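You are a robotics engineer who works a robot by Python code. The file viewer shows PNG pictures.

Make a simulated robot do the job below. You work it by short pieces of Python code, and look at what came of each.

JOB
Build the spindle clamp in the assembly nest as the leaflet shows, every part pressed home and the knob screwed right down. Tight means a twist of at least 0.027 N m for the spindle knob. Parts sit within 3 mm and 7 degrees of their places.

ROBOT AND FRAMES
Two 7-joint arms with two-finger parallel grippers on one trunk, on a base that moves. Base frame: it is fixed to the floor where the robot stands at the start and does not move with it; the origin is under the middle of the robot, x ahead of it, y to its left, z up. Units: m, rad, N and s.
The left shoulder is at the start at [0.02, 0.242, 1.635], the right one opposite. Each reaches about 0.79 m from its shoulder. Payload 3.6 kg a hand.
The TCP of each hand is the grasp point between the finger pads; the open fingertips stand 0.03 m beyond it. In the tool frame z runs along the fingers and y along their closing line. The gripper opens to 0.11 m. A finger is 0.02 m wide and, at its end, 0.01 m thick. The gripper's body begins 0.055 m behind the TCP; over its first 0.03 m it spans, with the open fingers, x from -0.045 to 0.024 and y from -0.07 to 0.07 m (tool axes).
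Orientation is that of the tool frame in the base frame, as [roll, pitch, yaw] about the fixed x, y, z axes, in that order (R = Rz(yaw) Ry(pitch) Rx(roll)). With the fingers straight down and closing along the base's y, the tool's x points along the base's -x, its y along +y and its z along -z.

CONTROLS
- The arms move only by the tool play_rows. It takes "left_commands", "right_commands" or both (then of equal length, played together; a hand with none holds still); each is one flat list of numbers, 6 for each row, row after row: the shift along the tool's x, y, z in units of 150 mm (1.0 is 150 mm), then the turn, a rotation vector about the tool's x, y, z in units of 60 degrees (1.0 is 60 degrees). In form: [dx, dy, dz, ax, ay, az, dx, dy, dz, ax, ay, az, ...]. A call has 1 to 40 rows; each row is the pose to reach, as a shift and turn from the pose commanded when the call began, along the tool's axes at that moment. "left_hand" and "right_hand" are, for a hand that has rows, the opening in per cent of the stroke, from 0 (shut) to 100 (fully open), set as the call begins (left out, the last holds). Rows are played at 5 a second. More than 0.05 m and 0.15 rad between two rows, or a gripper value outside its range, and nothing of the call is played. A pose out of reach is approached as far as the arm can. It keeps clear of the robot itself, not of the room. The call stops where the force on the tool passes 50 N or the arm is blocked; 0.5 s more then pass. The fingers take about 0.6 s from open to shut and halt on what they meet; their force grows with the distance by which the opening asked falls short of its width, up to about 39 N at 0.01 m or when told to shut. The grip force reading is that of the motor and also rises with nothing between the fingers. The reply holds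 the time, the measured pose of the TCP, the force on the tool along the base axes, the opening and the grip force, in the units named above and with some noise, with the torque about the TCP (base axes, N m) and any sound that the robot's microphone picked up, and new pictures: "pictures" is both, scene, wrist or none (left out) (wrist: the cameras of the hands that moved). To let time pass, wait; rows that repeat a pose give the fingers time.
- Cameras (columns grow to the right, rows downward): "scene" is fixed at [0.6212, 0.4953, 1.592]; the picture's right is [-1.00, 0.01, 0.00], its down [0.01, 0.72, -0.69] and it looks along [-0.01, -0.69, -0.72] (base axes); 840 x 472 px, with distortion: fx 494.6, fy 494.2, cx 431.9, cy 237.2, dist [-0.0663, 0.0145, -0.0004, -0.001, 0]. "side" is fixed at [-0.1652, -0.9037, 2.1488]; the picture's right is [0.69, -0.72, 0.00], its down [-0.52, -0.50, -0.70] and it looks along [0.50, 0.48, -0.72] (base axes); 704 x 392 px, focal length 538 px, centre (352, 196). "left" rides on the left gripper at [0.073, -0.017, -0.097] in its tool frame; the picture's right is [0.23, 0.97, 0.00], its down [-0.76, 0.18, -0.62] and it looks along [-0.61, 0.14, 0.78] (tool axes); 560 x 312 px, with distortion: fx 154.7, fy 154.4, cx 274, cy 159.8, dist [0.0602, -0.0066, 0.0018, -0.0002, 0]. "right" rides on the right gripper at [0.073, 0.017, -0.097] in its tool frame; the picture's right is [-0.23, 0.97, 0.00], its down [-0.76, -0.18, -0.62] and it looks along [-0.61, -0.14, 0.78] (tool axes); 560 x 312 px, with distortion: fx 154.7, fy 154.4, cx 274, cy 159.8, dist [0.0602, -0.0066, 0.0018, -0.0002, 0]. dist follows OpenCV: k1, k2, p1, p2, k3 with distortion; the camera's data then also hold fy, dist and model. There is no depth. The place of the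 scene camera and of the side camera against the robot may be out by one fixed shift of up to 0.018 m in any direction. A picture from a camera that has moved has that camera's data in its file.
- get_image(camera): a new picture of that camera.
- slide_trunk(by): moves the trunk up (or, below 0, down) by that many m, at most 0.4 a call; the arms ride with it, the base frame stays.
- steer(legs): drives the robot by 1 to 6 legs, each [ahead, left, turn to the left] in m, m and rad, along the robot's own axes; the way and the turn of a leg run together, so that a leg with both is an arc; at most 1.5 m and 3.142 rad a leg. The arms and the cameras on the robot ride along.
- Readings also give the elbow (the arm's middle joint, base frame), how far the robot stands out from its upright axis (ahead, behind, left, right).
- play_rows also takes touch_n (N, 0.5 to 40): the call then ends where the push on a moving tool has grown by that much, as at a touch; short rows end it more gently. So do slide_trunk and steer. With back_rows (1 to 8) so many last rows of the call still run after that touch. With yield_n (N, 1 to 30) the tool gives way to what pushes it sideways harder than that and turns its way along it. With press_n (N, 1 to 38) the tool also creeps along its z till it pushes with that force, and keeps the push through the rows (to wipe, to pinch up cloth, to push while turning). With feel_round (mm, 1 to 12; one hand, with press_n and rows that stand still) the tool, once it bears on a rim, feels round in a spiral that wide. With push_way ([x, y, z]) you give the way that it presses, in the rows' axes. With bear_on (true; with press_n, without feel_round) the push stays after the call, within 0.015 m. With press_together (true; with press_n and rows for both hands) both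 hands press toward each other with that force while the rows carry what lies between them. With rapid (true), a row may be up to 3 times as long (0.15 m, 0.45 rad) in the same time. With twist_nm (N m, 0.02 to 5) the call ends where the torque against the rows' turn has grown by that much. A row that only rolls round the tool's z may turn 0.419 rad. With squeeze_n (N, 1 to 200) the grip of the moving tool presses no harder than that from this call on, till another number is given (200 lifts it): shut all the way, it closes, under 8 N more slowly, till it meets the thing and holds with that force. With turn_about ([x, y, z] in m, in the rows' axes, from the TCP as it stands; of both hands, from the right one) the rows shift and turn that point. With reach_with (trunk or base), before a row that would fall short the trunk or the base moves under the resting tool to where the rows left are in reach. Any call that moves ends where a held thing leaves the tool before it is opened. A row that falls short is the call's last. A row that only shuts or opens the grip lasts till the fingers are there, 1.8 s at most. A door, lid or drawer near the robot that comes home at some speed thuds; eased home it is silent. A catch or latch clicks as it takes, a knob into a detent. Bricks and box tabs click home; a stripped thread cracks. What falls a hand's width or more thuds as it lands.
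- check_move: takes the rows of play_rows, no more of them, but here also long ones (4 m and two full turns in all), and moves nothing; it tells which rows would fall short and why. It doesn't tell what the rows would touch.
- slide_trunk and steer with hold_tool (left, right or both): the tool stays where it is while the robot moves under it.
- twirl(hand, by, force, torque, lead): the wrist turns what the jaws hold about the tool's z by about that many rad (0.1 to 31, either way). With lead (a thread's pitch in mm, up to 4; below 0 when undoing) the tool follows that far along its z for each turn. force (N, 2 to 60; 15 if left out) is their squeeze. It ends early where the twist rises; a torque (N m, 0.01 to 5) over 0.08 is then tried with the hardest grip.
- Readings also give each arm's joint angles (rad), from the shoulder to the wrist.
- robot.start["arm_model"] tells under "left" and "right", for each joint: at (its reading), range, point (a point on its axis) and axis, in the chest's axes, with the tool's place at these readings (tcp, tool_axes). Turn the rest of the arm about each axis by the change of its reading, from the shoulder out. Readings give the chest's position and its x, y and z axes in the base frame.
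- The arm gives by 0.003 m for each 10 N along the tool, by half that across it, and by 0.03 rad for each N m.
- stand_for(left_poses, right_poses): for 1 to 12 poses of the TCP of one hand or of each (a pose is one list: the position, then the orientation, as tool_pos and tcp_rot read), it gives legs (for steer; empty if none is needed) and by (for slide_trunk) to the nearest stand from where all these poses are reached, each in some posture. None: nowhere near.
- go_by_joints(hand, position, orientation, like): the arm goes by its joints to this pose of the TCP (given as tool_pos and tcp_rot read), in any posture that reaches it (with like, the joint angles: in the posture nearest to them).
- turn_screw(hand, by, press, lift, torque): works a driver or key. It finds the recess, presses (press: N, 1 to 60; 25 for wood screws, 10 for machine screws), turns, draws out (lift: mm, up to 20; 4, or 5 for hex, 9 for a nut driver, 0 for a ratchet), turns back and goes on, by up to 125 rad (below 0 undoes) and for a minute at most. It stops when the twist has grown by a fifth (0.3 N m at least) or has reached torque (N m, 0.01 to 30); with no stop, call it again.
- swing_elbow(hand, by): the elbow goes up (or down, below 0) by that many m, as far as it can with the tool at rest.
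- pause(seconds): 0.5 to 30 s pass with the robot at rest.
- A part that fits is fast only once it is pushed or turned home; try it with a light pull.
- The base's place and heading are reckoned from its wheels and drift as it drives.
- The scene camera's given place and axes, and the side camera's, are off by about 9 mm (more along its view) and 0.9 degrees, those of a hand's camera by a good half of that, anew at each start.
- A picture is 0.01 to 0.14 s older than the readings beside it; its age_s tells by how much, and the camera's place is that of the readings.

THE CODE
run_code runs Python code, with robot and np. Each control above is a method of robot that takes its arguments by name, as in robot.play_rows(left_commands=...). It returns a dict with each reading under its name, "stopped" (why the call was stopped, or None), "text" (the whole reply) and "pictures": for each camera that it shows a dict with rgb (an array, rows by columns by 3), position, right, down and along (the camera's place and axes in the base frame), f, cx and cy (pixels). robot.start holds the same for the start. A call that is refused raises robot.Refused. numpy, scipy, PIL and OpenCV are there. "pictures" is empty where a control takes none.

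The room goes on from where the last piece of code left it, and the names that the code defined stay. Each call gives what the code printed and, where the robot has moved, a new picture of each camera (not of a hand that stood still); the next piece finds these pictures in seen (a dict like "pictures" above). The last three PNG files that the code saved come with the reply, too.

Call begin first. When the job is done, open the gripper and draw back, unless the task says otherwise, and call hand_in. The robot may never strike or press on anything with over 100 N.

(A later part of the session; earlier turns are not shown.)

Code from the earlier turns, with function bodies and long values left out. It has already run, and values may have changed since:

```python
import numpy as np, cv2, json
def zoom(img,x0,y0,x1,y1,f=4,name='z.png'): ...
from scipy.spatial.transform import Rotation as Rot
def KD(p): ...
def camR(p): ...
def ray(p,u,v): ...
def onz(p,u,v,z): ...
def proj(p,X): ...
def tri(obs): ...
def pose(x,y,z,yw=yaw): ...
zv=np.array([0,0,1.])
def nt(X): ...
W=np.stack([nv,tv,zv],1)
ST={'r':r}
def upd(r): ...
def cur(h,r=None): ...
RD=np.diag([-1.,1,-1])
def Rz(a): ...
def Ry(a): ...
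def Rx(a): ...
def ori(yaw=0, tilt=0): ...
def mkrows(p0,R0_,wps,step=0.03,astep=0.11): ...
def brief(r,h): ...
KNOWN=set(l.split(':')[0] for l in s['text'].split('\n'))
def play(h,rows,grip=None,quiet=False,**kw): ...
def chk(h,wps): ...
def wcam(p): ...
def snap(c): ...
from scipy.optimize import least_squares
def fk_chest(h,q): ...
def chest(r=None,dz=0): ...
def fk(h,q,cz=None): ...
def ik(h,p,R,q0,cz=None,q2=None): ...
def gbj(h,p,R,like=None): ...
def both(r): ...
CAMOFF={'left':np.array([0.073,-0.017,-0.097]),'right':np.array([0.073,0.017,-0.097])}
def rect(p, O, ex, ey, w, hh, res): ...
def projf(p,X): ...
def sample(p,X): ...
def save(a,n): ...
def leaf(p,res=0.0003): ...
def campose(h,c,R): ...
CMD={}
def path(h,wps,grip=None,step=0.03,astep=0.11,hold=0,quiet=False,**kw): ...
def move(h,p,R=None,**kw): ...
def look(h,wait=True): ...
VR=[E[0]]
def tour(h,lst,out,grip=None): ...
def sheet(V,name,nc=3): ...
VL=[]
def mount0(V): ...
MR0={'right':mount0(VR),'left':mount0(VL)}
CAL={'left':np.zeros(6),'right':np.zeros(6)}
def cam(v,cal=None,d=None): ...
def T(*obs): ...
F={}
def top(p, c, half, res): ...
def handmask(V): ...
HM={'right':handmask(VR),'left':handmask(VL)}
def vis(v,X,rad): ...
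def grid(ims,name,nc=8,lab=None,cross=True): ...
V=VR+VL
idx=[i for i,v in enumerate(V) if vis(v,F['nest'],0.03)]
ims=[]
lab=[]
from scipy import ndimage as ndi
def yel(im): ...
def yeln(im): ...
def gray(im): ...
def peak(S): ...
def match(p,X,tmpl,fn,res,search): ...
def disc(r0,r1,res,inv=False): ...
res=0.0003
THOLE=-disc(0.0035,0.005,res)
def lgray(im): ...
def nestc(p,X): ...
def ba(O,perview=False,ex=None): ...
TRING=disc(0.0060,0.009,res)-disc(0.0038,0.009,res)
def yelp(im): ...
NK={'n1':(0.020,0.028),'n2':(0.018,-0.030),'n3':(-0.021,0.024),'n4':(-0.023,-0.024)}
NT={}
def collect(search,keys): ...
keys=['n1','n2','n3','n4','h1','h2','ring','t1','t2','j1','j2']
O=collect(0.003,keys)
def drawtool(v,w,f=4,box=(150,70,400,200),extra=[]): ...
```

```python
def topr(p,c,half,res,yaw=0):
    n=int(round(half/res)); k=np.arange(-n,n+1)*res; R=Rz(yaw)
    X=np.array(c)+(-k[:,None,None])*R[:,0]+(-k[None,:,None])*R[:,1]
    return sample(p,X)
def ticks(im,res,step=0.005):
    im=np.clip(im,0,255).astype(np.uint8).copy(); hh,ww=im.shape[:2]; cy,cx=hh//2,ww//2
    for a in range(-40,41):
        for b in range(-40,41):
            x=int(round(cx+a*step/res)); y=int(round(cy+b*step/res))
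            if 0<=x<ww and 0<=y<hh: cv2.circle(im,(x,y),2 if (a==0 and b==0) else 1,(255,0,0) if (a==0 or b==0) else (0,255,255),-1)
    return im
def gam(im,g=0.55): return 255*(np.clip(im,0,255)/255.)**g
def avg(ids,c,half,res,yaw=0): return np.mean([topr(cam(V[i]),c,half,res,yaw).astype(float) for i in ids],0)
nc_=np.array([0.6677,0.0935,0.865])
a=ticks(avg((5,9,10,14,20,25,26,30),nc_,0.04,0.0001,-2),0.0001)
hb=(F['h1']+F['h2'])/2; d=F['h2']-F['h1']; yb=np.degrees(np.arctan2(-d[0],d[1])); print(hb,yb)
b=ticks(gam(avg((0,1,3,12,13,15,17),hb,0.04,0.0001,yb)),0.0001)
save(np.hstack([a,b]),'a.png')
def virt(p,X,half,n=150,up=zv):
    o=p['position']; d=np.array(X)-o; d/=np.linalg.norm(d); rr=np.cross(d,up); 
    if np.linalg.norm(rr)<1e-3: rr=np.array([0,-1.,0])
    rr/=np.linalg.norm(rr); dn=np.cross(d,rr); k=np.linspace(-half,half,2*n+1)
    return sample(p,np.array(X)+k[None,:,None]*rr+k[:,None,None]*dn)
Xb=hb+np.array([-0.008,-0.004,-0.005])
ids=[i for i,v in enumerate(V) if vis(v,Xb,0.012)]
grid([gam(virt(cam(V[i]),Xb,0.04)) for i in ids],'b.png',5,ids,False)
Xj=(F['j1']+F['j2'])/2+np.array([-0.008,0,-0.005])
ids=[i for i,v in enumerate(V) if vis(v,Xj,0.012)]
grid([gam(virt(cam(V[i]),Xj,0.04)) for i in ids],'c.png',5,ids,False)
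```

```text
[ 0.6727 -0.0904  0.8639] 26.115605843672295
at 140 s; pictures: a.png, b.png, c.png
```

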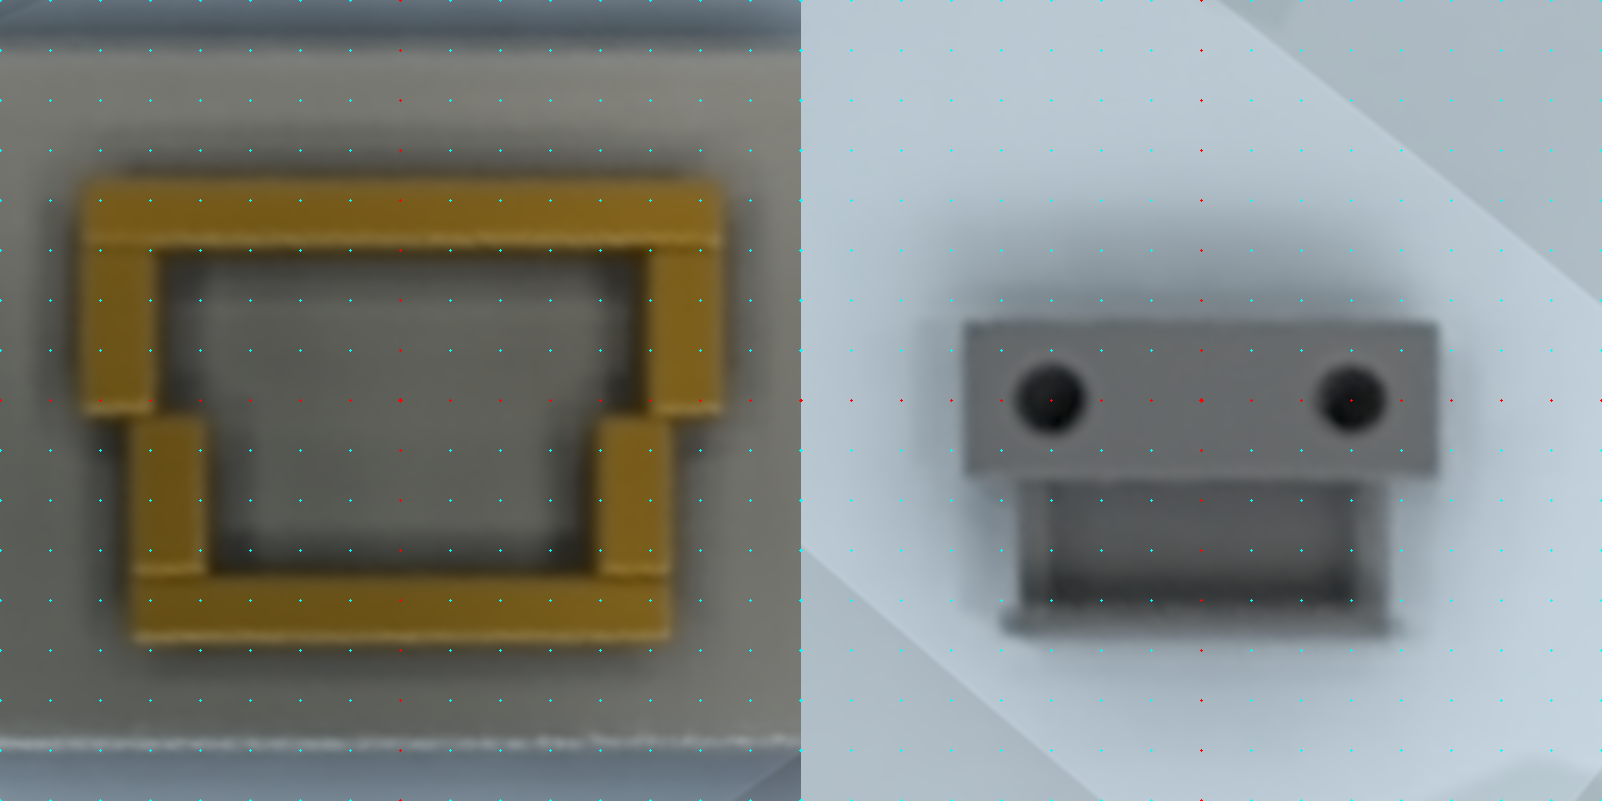

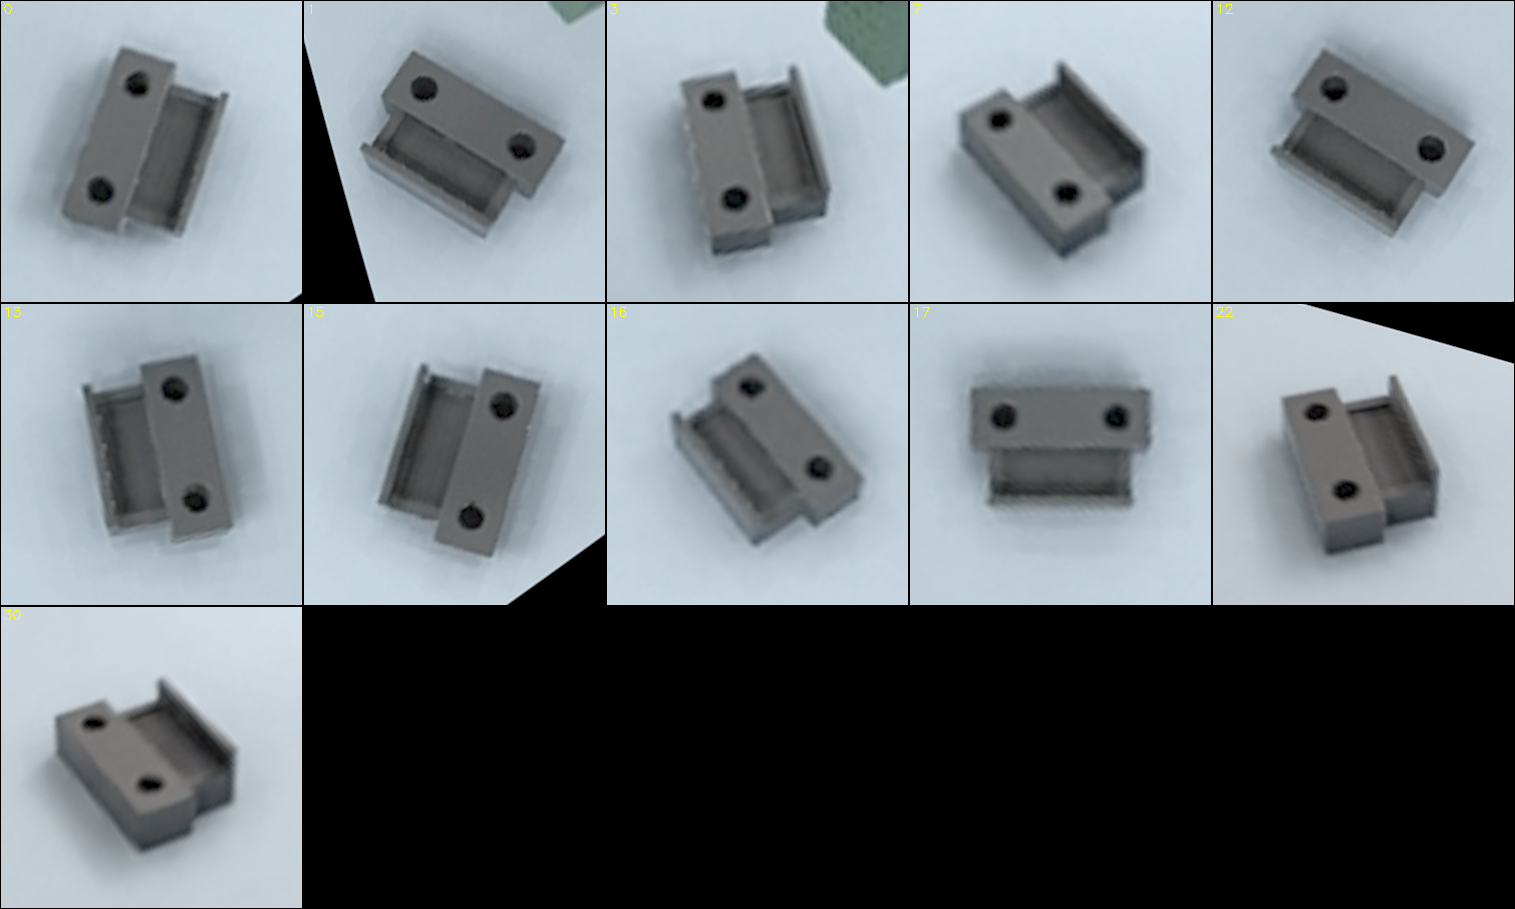

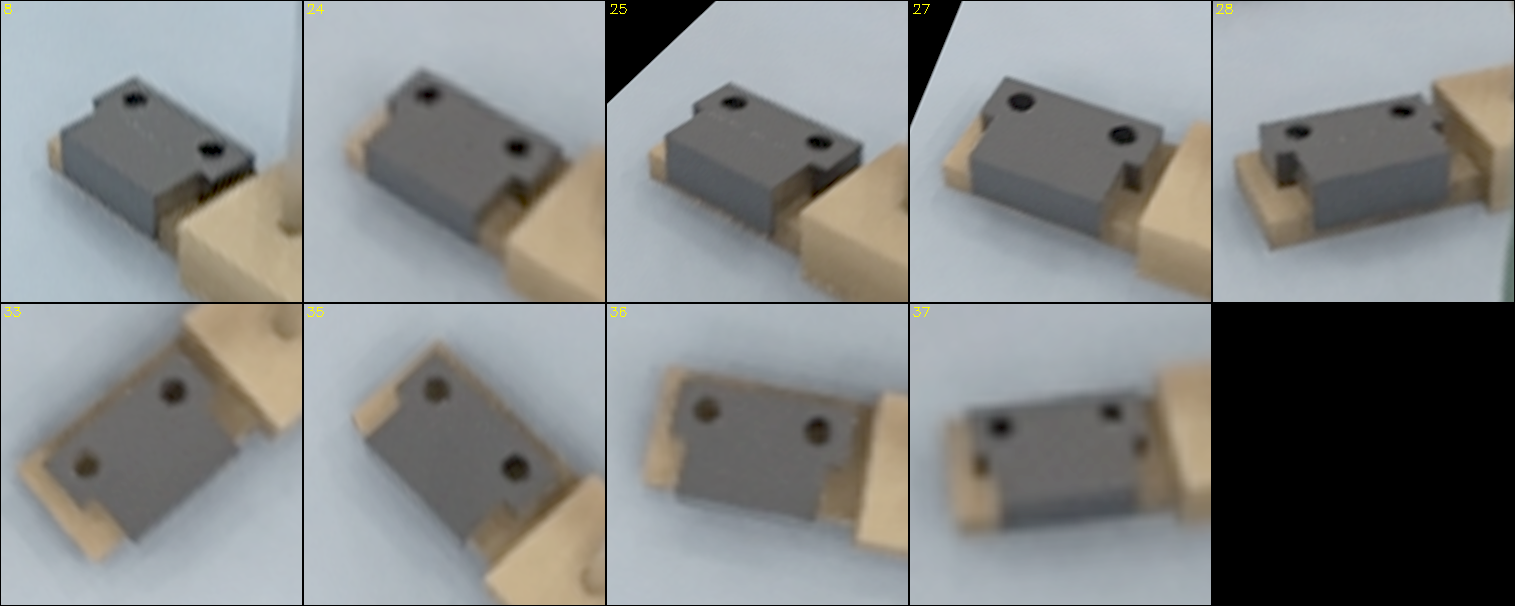

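```python
def boxl(lo,hi):
    c=[(x,y,z) for x in (lo[0],hi[0]) for y in (lo[1],hi[1]) for z in (lo[2],hi[2])]
    return [(np.array(c[i]),np.array(c[j])) for i in range(8) for j in range(i+1,8) if sum(a!=b for a,b in zip(c[i],c[j]))==1]
def circ(c,r,n=20): 
    pts=[np.array(c)+r*np.array([np.cos(a),np.sin(a),0]) for a in np.linspace(0,2*np.pi,n+1)]; return list(zip(pts,pts[1:]))
def place(lines,o,yaw,sc=1e-3):
    R=Rz(yaw) if np.isscalar(yaw) else yaw
    return [(np.array(o)+R@a*sc,np.array(o)+R@b*sc) for a,b in lines]
def virtl(p,X,half,lines=(),n=250,g=0.6,up=zv,col=(255,0,0)):
    X=np.array(X,float); im=np.clip(gam(virt(p,X,half,n,up),g),0,255).astype(np.uint8).copy()
    o=p['position']; d=X-o; D=np.linalg.norm(d); d/=D; rr=np.cross(d,up); rr/=np.linalg.norm(rr); dn=np.cross(d,rr)
    def P_(a):
        e=a-o; e=e*D/(e@d); return (int(round((n+e@rr/half*n)*16)),int(round((n+e@dn/half*n)*16)))
    ov=im.copy()
    for a,b in lines: cv2.line(ov,P_(a),P_(b),col,1,cv2.LINE_AA,4)
    return cv2.addWeighted(im,0.35,ov,0.65,0)
BASE=boxl((-8,-24,0),(8,24,14))+boxl((-24,-19,0),(-21,19,18))+circ((0,15,14),3.3)+circ((0,-15,14),3.3)
ob=np.array([hb[0],hb[1],0.850])
ids=[1,5,7,16,22,30]
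grid([virtl(cam(V[i]),Xb,0.04,place(BASE,ob,yb)) for i in ids],'a.png',3,ids,False)
Xp=np.array([0.688,-0.226,0.857])
ids=[i for i,v in enumerate(V) if vis(v,Xp,0.015)]
grid([ticks(top(cam(V[i]),[0.688,-0.226,0.860],0.03,0.0002),0.0002) for i in ids],'b.png',5,ids,False)
```

```text
at 140 s; pictures: a.png, b.png
```

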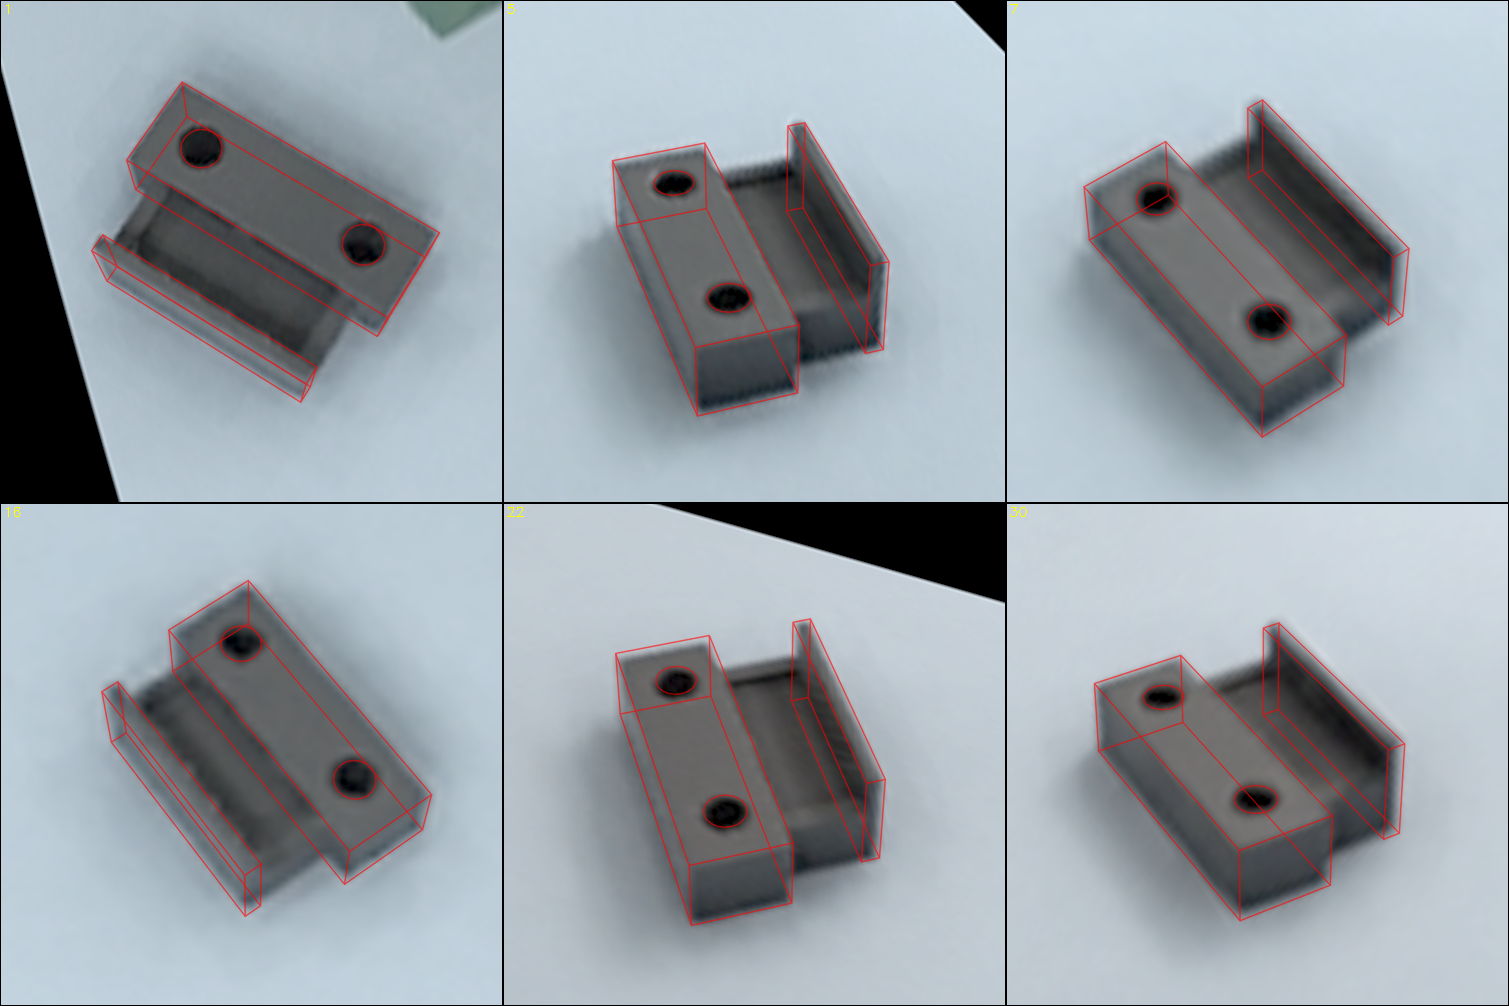

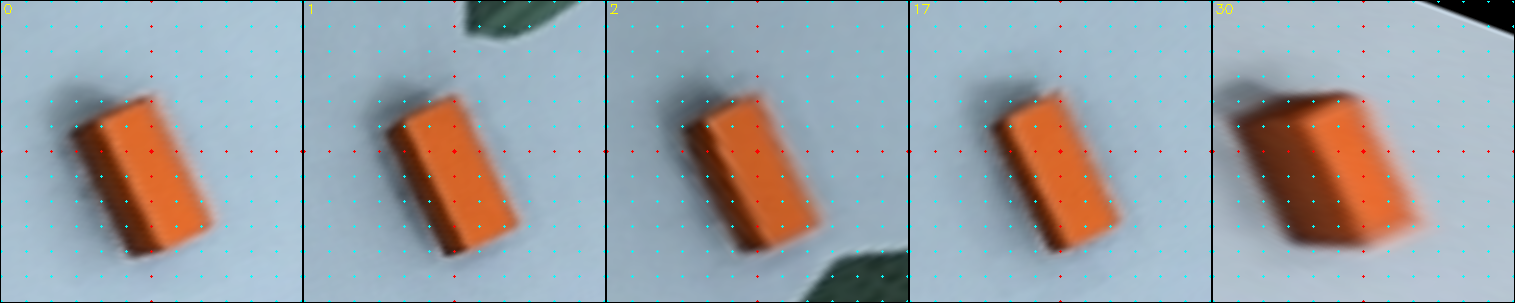

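```python
NY=-2.1; NH=nc_+Rz(NY)@np.array([0.0067,-0.00025,0]); NH[2]=0.860; print(NH)
def poly(pts,z): 
    P_=[np.array([a,b,z],float) for a,b in pts]; return list(zip(P_,P_[1:]+P_[:1]))
inner=[(8.5,24.6),(-8.5,24.6),(-8.5,19.6),(-24.5,19.6),(-24.5,-19.6),(-8.5,-19.6),(-8.5,-24.6),(8.5,-24.6)]
outer=[(15.3,31.6),(-8.5,31.6),(-8.5,26.6),(-31.3,26.6),(-31.3,-26.6),(-8.5,-26.6),(-8.5,-31.6),(15.3,-31.6)]
NEST=poly(inner,0)+poly(inner,5)+poly(outer,5)+boxl((-41,-50,-10),(28,50,0))
ids=[17,19,31,37,34,15]
grid([virtl(cam(V[i]),NH+[-0.008,0,0],0.055,place(NEST,NH,NY)) for i in ids],'a.png',3,ids,False)
# rack in side elevation (plane through the rack axis)
ra=F['t1']-F['t2']; RY=np.degrees(np.arctan2(-ra[0],ra[1])); print(RY)
def elev(p,c,yaw,w,hh,res):
    R=Rz(yaw); xs=np.arange(-int(w/res),int(w/res)+1)*res; ys=np.arange(-int(hh/res),int(hh/res)+1)*res
    return sample(p,np.array(c)-xs[None,:,None]*R[:,1]-ys[:,None,None]*zv)
ids=[8,24,25,27]
grid([ticks(elev(cam(V[i]),F['t1']*[1,1,0]+[0,0,0.92],RY,0.17,0.08,0.0005),0.0005,0.01) for i in ids],'b.png',2,ids,False)
```

```text
[0.6744 0.093  0.86  ]
-1.8942679775956812
at 140 s; pictures: a.png, b.png
```

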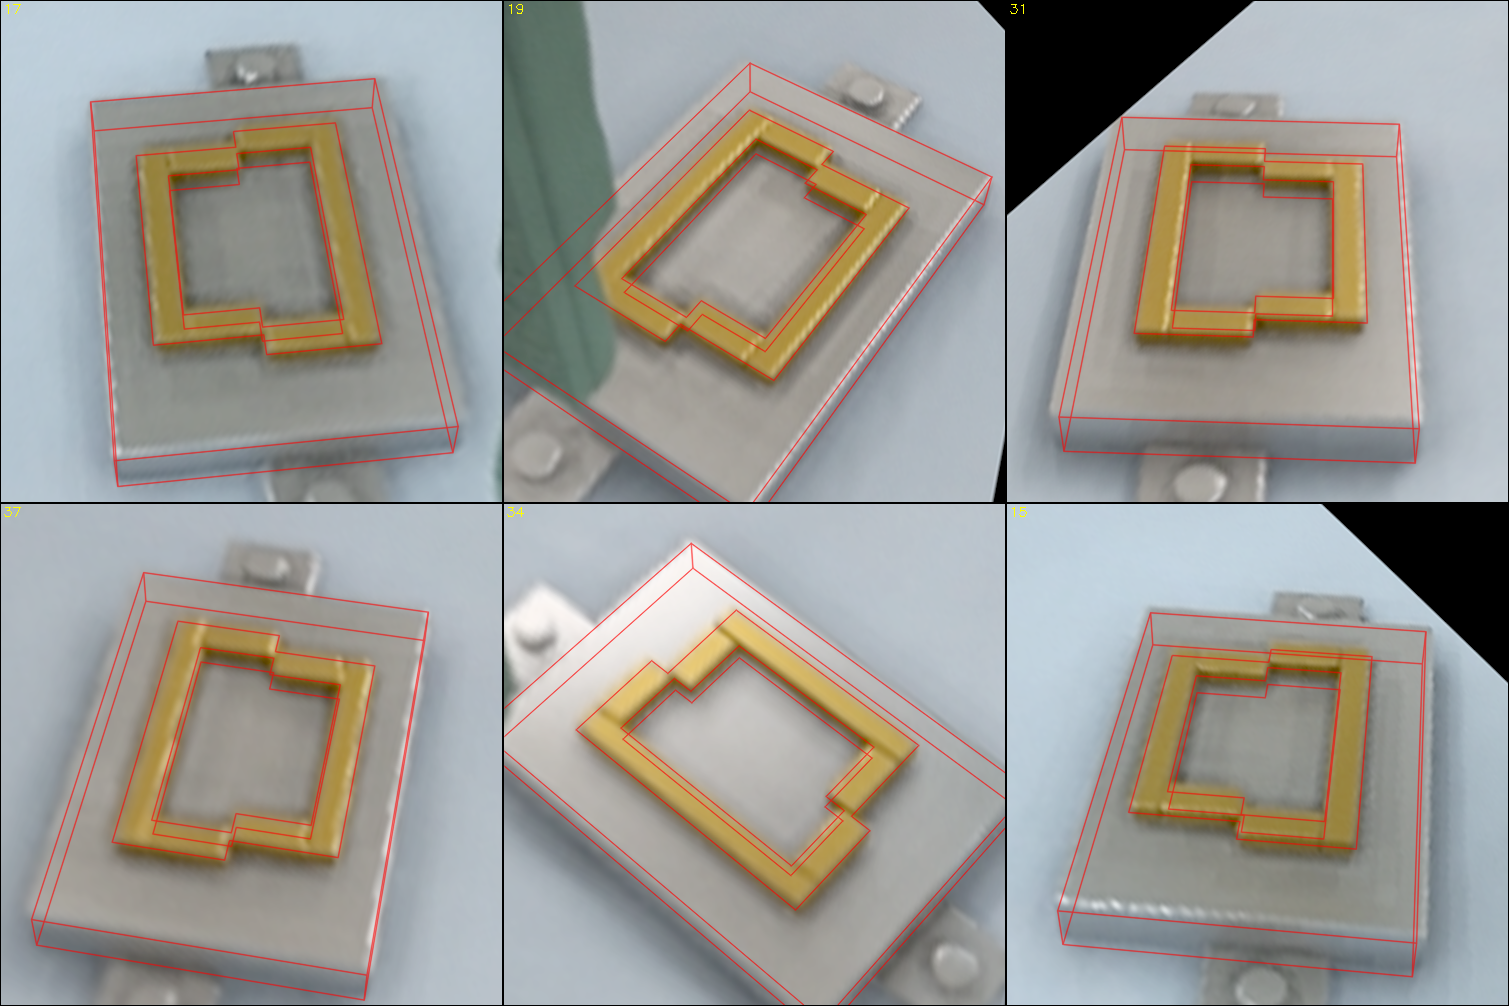

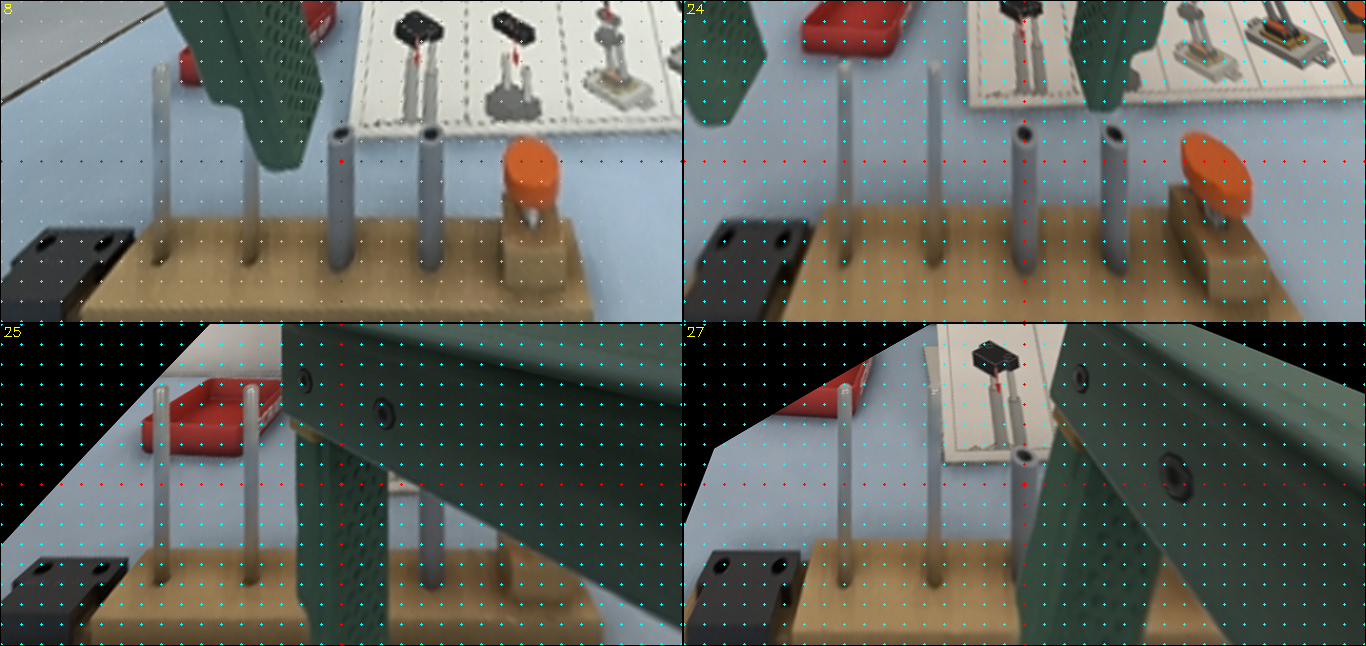

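```python
def rerr(Ra,Rb): return np.degrees(Rot.from_matrix(Ra@Rb.T).as_rotvec())
def fine(h,p,R,tol=0.0005,atol=0.25,n=4,quiet=False,**kw):
    p=np.array(p,float)
    if np.linalg.norm(CMD[h][0]-p)>0.003 or np.linalg.norm(rerr(CMD[h][1],R))>1 or kw:
        r=move(h,p,R,quiet=True,hold=1,**kw)
        if r['stopped'] or 'out of reach' in r['text']: brief(r,h); return r
    for i in range(n):
        pm,Rm=cur(h); e=p-pm; a=rerr(R,Rm)
        if np.abs(e).max()<tol and np.abs(a).max()<atol: break
        r=move(h,CMD[h][0]+0.8*e,Rot.from_rotvec(np.radians(a*0.7)).as_matrix()@CMD[h][1],quiet=True,hold=1)
        if r['stopped']: break
    if not quiet: print('fine',h,'it',i,'err',np.round((cur(h)[0]-p)*1e3,1),np.round(rerr(cur(h)[1],R),2),'cmd off',np.round((CMD[h][0]-p)*1e3,1))
    return ST['r']
def grip(h,pct,n=4,**kw): return move(h,CMD[h][0],CMD[h][1],grip=pct,hold=n,**kw)
def fingers(v,w):
    tp,tR=v['tool']; L=[]
    for sg in (-1,1): L+=boxl((-10,sg*w*500,10),(10,sg*(w*500+10),30))
    return place(L,tp,tR)
move('left',[0.68,0.36,1.06],ori(-20,0))
Rb=ori(yb,0)
move('right',[hb[0],hb[1],0.96],Rb,grip=64)
fine('right',[hb[0],hb[1],0.915],Rb)
v=look('right'); save(virtl(cam(v),Xb,0.06,place(BASE,ob,yb)+fingers(v,ST['r']['right_grip_width']),n=400),'a.png')
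```

```text
left p [0.681  0.3591 1.0614] rpy [  0.03   0.17 -20.23] F [-0.1  0.8 -0.6] T [0.029 0.009 0.01 ] w 0.1101 gf 0.0 elb [0.53 0.59 1.34] stop None
    ["left joints allow a turn about the tool's z of: [4.189, -1.745]"]
   err mm [ 1.  -0.9  1.4]
right p [ 0.6733 -0.0883  0.96  ] rpy [-0.09  0.   26.13] F [ 0.4 -0.2 -0.7] T [-0.048 -0.014 -0.03 ] w 0.0706 gf 0.0 elb [ 0.53 -0.32  1.24] stop None
    ["right joints allow a turn about the tool's z of: [1.92, -4.014]"]
   err mm [0.6 2.2 0. ]
fine right it 3 err [ 1.3 -1.3 -1.1] [-0.01 -0.07 -0.16] cmd off [-0.2 -1.1 -0.2]
at 147 s; pictures: scene, right, left, side, a.png
```

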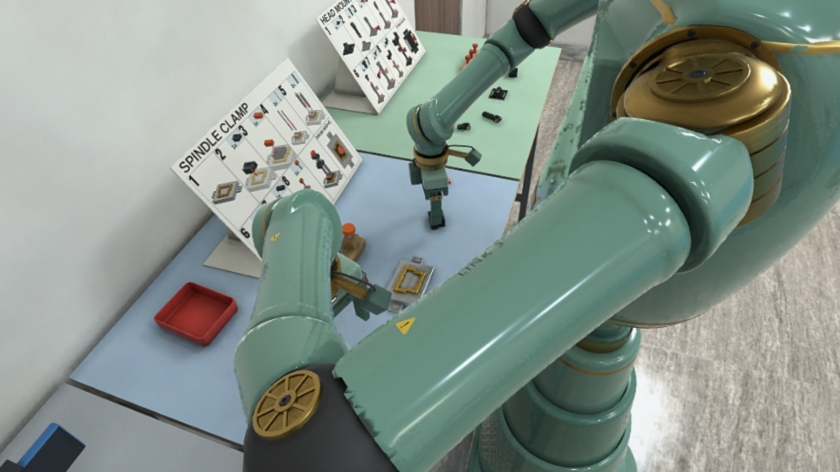

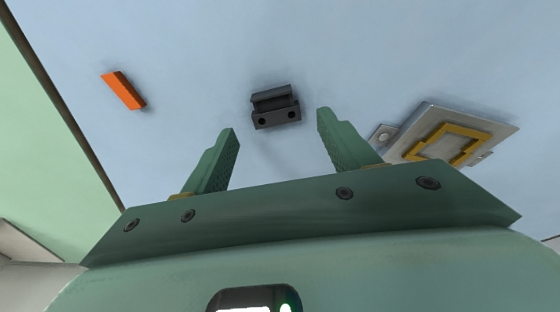

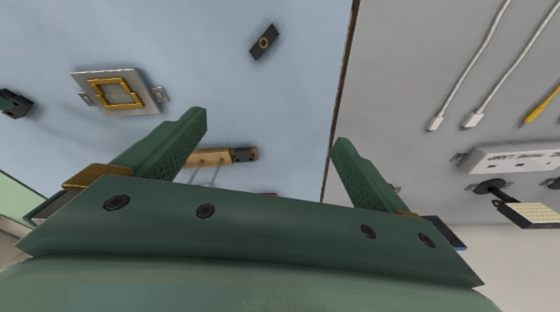

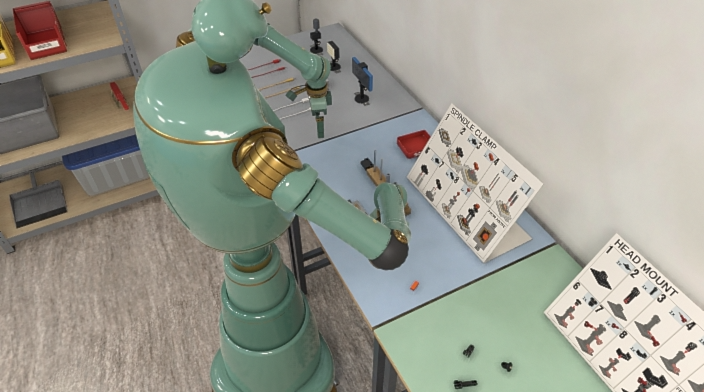

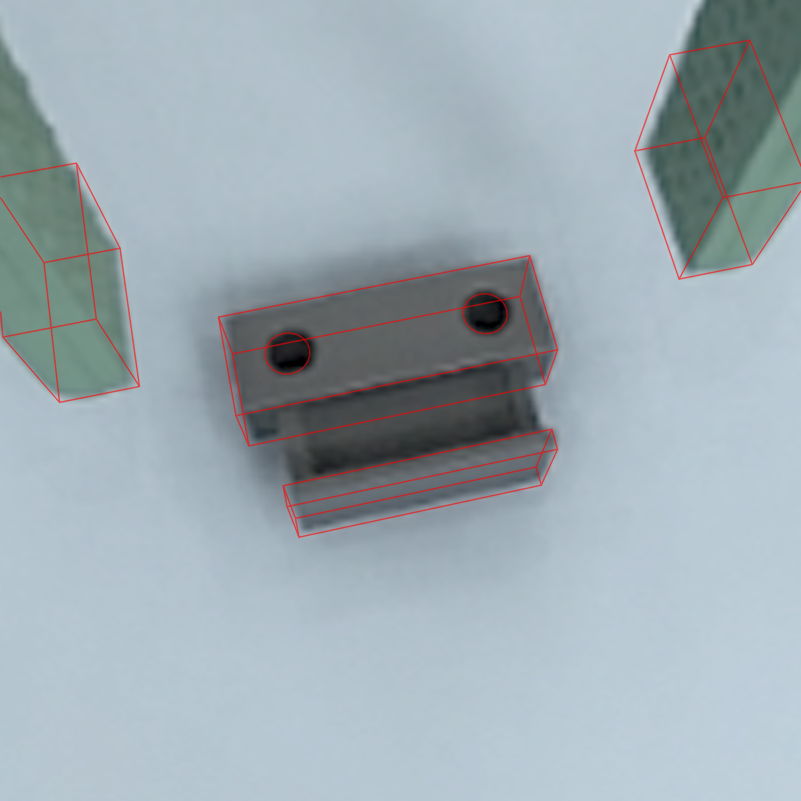

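```python
def visoff(v,keys=('h1','h2')):
    p=cam(v); return np.mean([F[k]-match(p,F[k],THOLE,lgray,res,0.004)[0] for k in keys],0)
P=np.array([hb[0],hb[1],0.915])
def logp(tag):
    r0=cur('right')[0]; v=look('right'); tp=v['tool'][0]
    print(tag,'cmd',np.round((CMD['right'][0]-P)*1e3,1),'read0',np.round((r0-P)*1e3,1),'read',np.round((tp-P)*1e3,1),'vis',np.round((tp+visoff(v)-P)*1e3,1)[:2],'chest',np.round(v['chest'][0]*1e3,1))
logp('start')
for d in [(0,0,0),(0,0,0),(0,0,0),(.5,0,0),(1,0,0),(1.5,0,0),(2,0,0),(1.5,0,0),(1,0,0),(.5,0,0),(0,0,0),(0,.5,0),(0,1,0),(0,1.5,0),(0,1,0),(0,0.5,0),(0,0,0)]:
    move('right',P+np.array(d)*1e-3,Rb,quiet=True,hold=1); logp('')
```

```text
start cmd [-0.2 -1.1 -0.2] read0 [ 1.3 -1.4 -1. ] read [ 1.4 -1.3 -1. ] vis [ 1.1 -0.9] chest [ 321.2  100.1 1409. ]
 cmd [0. 0. 0.] read0 [ 0.2 -0.4  0.2] read [ 0.1 -0.4  0.1] vis [-0.  -0.4] chest [ 321.2  100.1 1409. ]
 cmd [0. 0. 0.] read0 [ 0.2 -0.4  0.1] read [ 0.2 -0.4  0.1] vis [ 0.  -0.3] chest [ 321.2  100.1 1409. ]
 cmd [0. 0. 0.] read0 [ 0.2 -0.4  0.1] read [ 0.2 -0.4  0.1] vis [ 0.  -0.3] chest [ 321.2  100.1 1409. ]
 cmd [0.5 0.  0. ] read0 [ 0.2 -0.4  0.1] read [ 0.2 -0.4  0.1] vis [-0.  -0.3] chest [ 321.2  100.1 1409. ]
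 cmd [1. 0. 0.] read0 [ 1.  -0.8 -0.9] read [ 1.  -0.9 -0.8] vis [1.6 0.2] chest [ 321.3  100.1 1409. ]
 cmd [1.5 0.  0. ] read0 [ 0.8 -1.1  1.7] read [ 0.7 -0.9  1.6] vis [ 1.2 -0. ] chest [ 321.2  100.1 1409. ]
 cmd [2. 0. 0.] read0 [ 1.  -0.9  1.2] read [ 1.  -0.8  1.2] vis [1.4 0. ] chest [ 321.2  100.1 1409. ]
 cmd [1.5 0.  0. ] read0 [ 1.  -0.8  1.2] read [ 1.  -0.9  1.2] vis [ 1.5 -0. ] chest [ 321.2  100.1 1409. ]
 cmd [1. 0. 0.] read0 [ 0.4 -1.2  1.8] read [ 0.4 -1.2  1.8] vis [ 0.8 -0.4] chest [ 321.2  100.1 1409. ]
 cmd [0.5 0.  0. ] read0 [ 0.3 -1.1  1.8] read [ 0.3 -1.1  1.8] vis [ 0.9 -0.1] chest [ 321.2  100.1 1409. ]
 cmd [0. 0. 0.] read0 [ 0.1 -0.5 -0.2] read [ 0.2 -0.6 -0.2] vis [0.3 0.5] chest [ 321.2  100.1 1409. ]
 cmd [0.  0.5 0. ] read0 [ 0.2 -0.6 -0.2] read [ 0.2 -0.6 -0.2] vis [0.3 0.5] chest [ 321.2  100.1 1409. ]
 cmd [0. 1. 0.] read0 [ 0.5 -0.6 -0.6] read [ 0.5 -0.5 -0.6] vis [0.6 0.5] chest [ 321.2  100.1 1409. ]
 cmd [0.  1.5 0. ] read0 [0.3 0.3 0.4] read [0.3 0.3 0.3] vis [0.6 1.4] chest [ 321.2  100.1 1409. ]
 cmd [0. 1. 0.] read0 [0.3 0.3 0.3] read [0.3 0.2 0.3] vis [0.5 1.5] chest [ 321.2  100.1 1409. ]
 cmd [0.  0.5 0. ] read0 [ 0.4  0.  -0.6] read [ 0.4  0.  -0.6] vis [0.9 0.2] chest [ 321.2  100.1 1409. ]
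 cmd [0. 0. 0.] read0 [ 0.7  0.  -1. ] read [ 0.7  0.1 -1. ] vis [1.3 0.2] chest [ 321.2  100.1 1409. ]
at 165 s; pictures: scene, side
```

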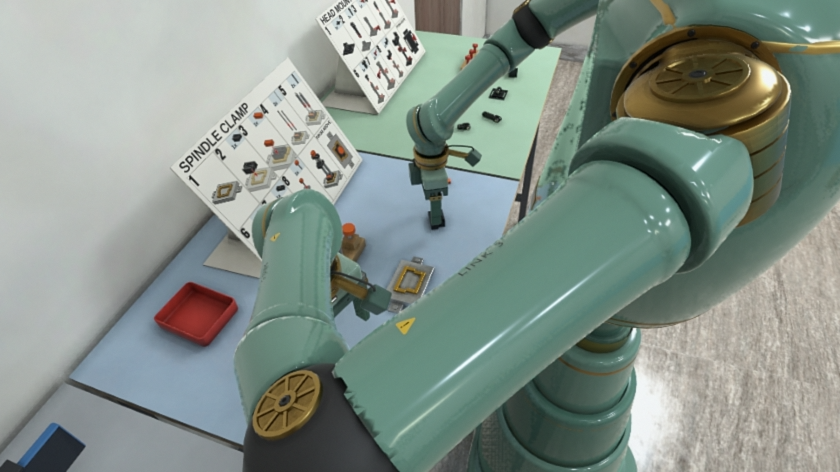

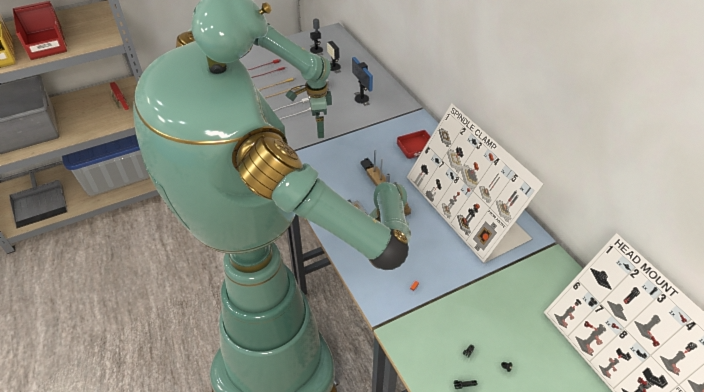

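```python
def fine(h,p,R,tol=0.0006,ztol=0.001,n=6,quiet=False):
    p=np.array(p,float)
    r=move(h,p,R,quiet=True,hold=1,step=0.015)
    for i in range(n):
        if r['stopped'] or 'out of reach' in r['text']: brief(r,h); return r
        e=p-cur(h)[0]
        if np.abs(e[:2]).max()<tol and abs(e[2])<ztol: break
        r=move(h,p+0.4*e if i%2==0 else p+0.6*e,R,quiet=True,hold=1)
    if not quiet: print('fine',h,'it',i,'err',np.round((cur(h)[0]-p)*1e3,1),np.round(rerr(cur(h)[1],R),2),'cmd off',np.round((CMD[h][0]-p)*1e3,1))
    return ST['r']
fine('right',[hb[0],hb[1],0.887],Rb)
r=grip('right',0,n=6,squeeze_n=25)
v0=look('right')
r=move('right',[hb[0],hb[1],0.93],Rb,step=0.01)
v=look('right')
def holes_in_tool(v,c_tool,sp=0.015,search=0.004):
    # find two holes lying in a plane square to the tool axis; returns tool coords
    p=cam(v); tp,tR=v['tool']; out=[]
    for sg in (1,-1):
        X=tp+tR@(np.array(c_tool)+[0,sg*sp,0]); Y,sc_=match(p,X,THOLE,lgray,res,search); out.append(tR.T@(Y-tp))
    c=(out[0]+out[1])/2; d=out[0]-out[1]
    print('holes centre in tool',np.round(c*1e3,2),'spacing',np.round(np.linalg.norm(d)*1e3,2),'skew deg',np.round(np.degrees(np.arctan2(d[0],d[1])),2))
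    return c,d
zt=v0['tool'][0][2]-0.864
holes_in_tool(v0,[0,0,zt]); cb,db=holes_in_tool(v,[0,0,zt])
tp,tR=v['tool']; o=tp+tR@cb-[0,0,0.014]
save(virtl(cam(v),o,0.05,place(BASE,o,tR@RD.T),n=400),'a.png')
```

```text
fine right it 3 err [0.2 0.3 0.3] [-0.03 -0.01 -0.16] cmd off [ 0.2 -0.2 -0.6]
right p [ 0.6732 -0.0902  0.8871] rpy [-0.03  0.11 25.96] F [ 0.3  0.5 -0.5] T [-0.01  -0.003 -0.02 ] w 0.0468 gf 22.7 elb [ 0.52 -0.3   1.21] stop None
    ['left_mean force: [-0.1, 0.21, 0.05]', 'right_mean force: [-0.05, -0.08, -0.03]', "right joints allow a turn about the tool's z of: [2.094, -4.014]"]
   err mm [0.3 0.4 0.7]
right p [ 0.673  -0.0894  0.9311] rpy [-0.03  0.   25.96] F [-1.  -0.4 -0.4] T [-0.021  0.035  0.04 ] w 0.0468 gf 21.9 elb [ 0.52 -0.32  1.22] stop None
    ["right joints allow a turn about the tool's z of: [1.92, -4.014]"]
   err mm [0.3 1.  1.1]
holes centre in tool [ 1.25 -0.36 23.1 ] spacing 30.13 skew deg 0.48
holes centre in tool [ 1.26 -0.27 23.1 ] spacing 30.13 skew deg 0.42
at 172 s; pictures: scene, right, side, a.png
```

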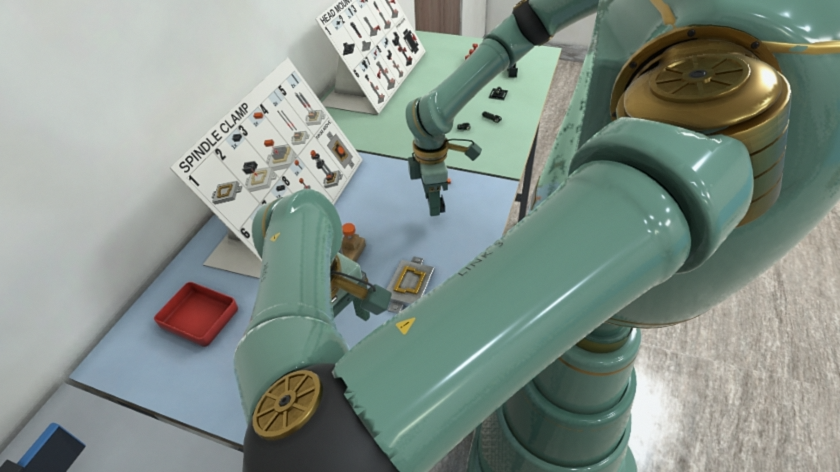

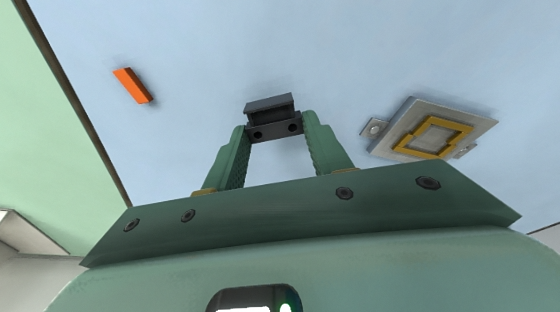

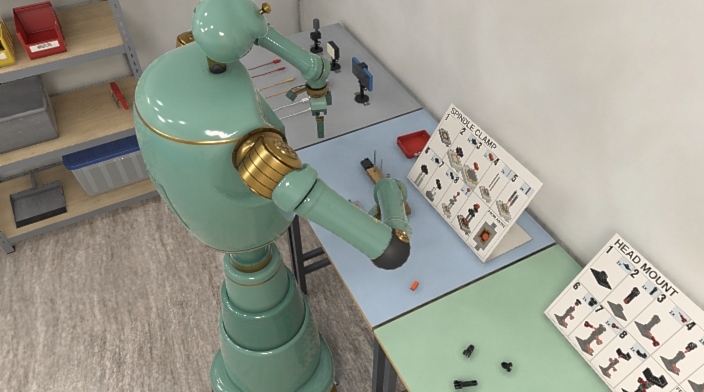

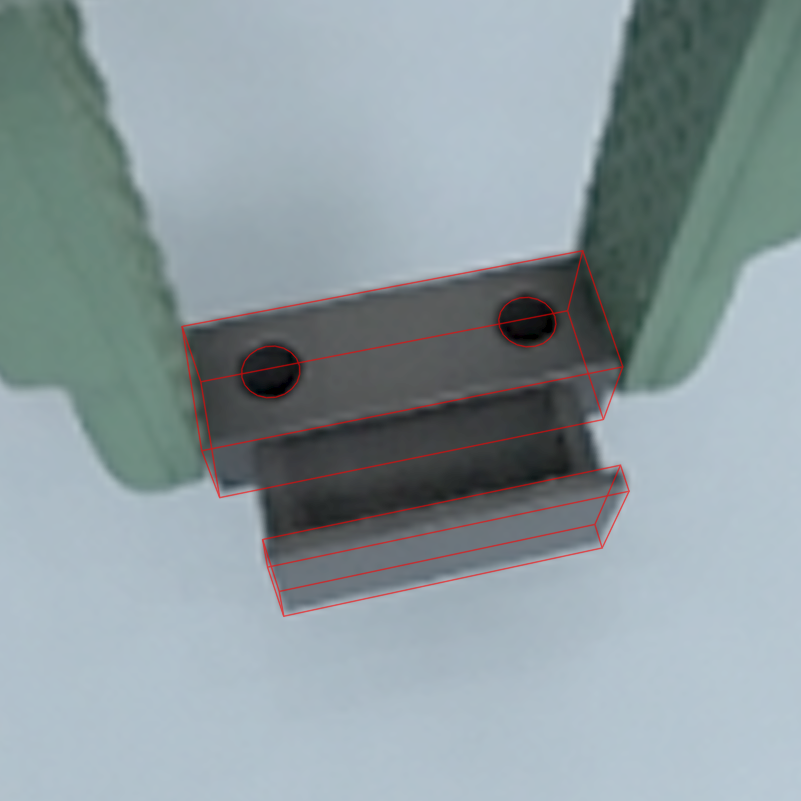

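```python
Rn=ori(NY,0)
cbt=np.array([0.0009,-0.0001,0])
Pn=NH-Rn@cbt; Pn[2]=0.93
move('right',Pn,Rn)
Pn[2]=0.908
fine('right',Pn,Rn)
v=look('right'); tp,tR=v['tool']; o=tp+tR@cb-[0,0,0.014]
save(virtl(cam(v),NH+[-0.008,0,0],0.06,place(BASE,o,tR@RD.T)+place(poly(outer,5)+poly(inner,5),NH,NY),n=400),'a.png')
```

```text
right p [0.6772 0.0952 0.9283] rpy [ 0.15  0.11 -2.3 ] F [-0.1 -1.1  0.8] T [ 0.006 -0.019  0.01 ] w 0.0468 gf 23.1 elb [ 0.57 -0.16  1.19] stop None
    ["right joints allow a turn about the tool's z of: [1.222, -4.712]"]
   err mm [ 1.9  2.1 -1.7]
fine right it 5 err [ 0.5  0.4 -1. ] [ 0.21  0.11 -0.08] cmd off [ 0.7  0.2 -0.3]
at 179 s; pictures: scene, right, side, a.png
```

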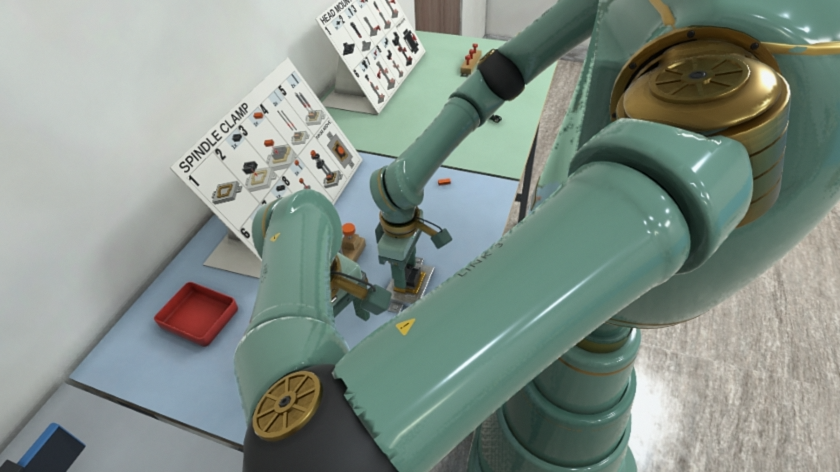

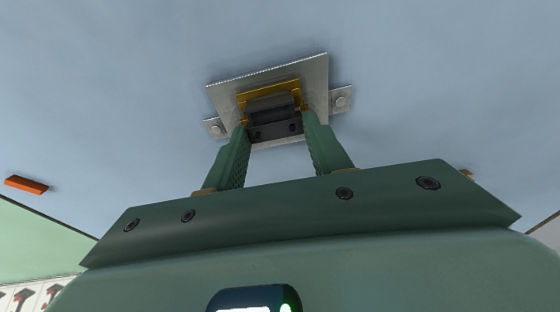

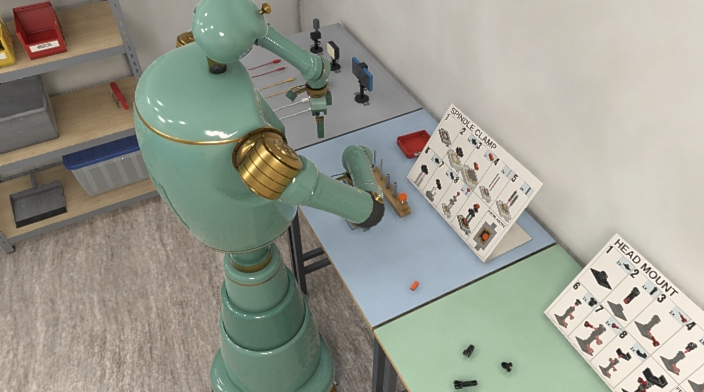

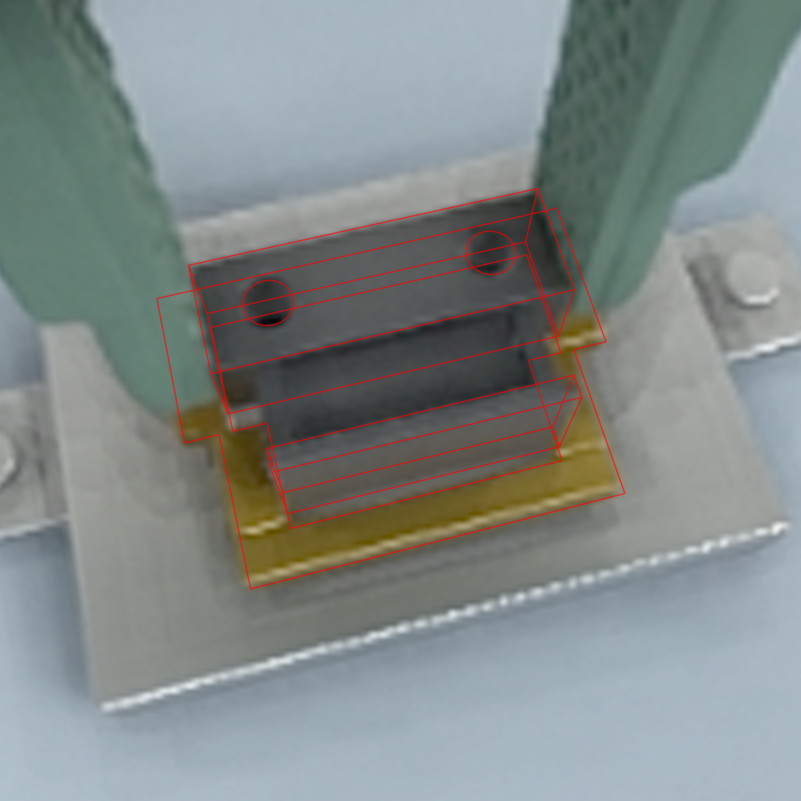

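```python
KNOWN|={'left_mean force','right_mean force',"right joints allow a turn about the tool's z of","left joints allow a turn about the tool's z of"}
def down(h,z,touch=4,step=0.001,**kw):
    p,R=CMD[h]; return move(h,[p[0],p[1],z],R,step=step,touch_n=touch,**kw)
def force(h,t=0.6):
    r=upd(robot.pause(seconds=t)); f=W.T@np.array(r.get(h+'_mean force',r[h+'_wrist_force'])); print('F',np.round(f,2),'T',np.round(W.T@np.array(r[h+'_torque']),3),'p',cur(h)[0]); return f
CMD['right']=CMD['right']
r=down('right',0.894,4); force('right')
v=look('right'); tp,tR=v['tool']; o=tp+tR@cb-[0,0,0.014]; print(o)
save(virtl(cam(v),NH+[-0.008,0,0],0.05,n=400),'a.png')
```

```text
right p [0.6765 0.0928 0.8994] rpy [ 0.09  0.23 -2.18] F [-1.3  0.4  1.9] T [-0.034  0.042  0.   ] w 0.0468 gf 21.6 elb [ 0.55 -0.15  1.18] stop stopped in row 13 (right hand): the force on the tool changed by as much as was asked; the commanded pose now lies on the row's line, as far along as the tool got
    ["stopped in row 13 (right hand): the force on the tool changed by as much as was asked; the commanded pose now lies on the row's line, as far along as the tool got"]
F [-1.1  -0.51  1.42] T [-0.057  0.087  0.02 ] p [0.6765 0.0928 0.8994]
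[0.6751 0.0926 0.8623]
at 183 s; pictures: scene, right, side, a.png
```

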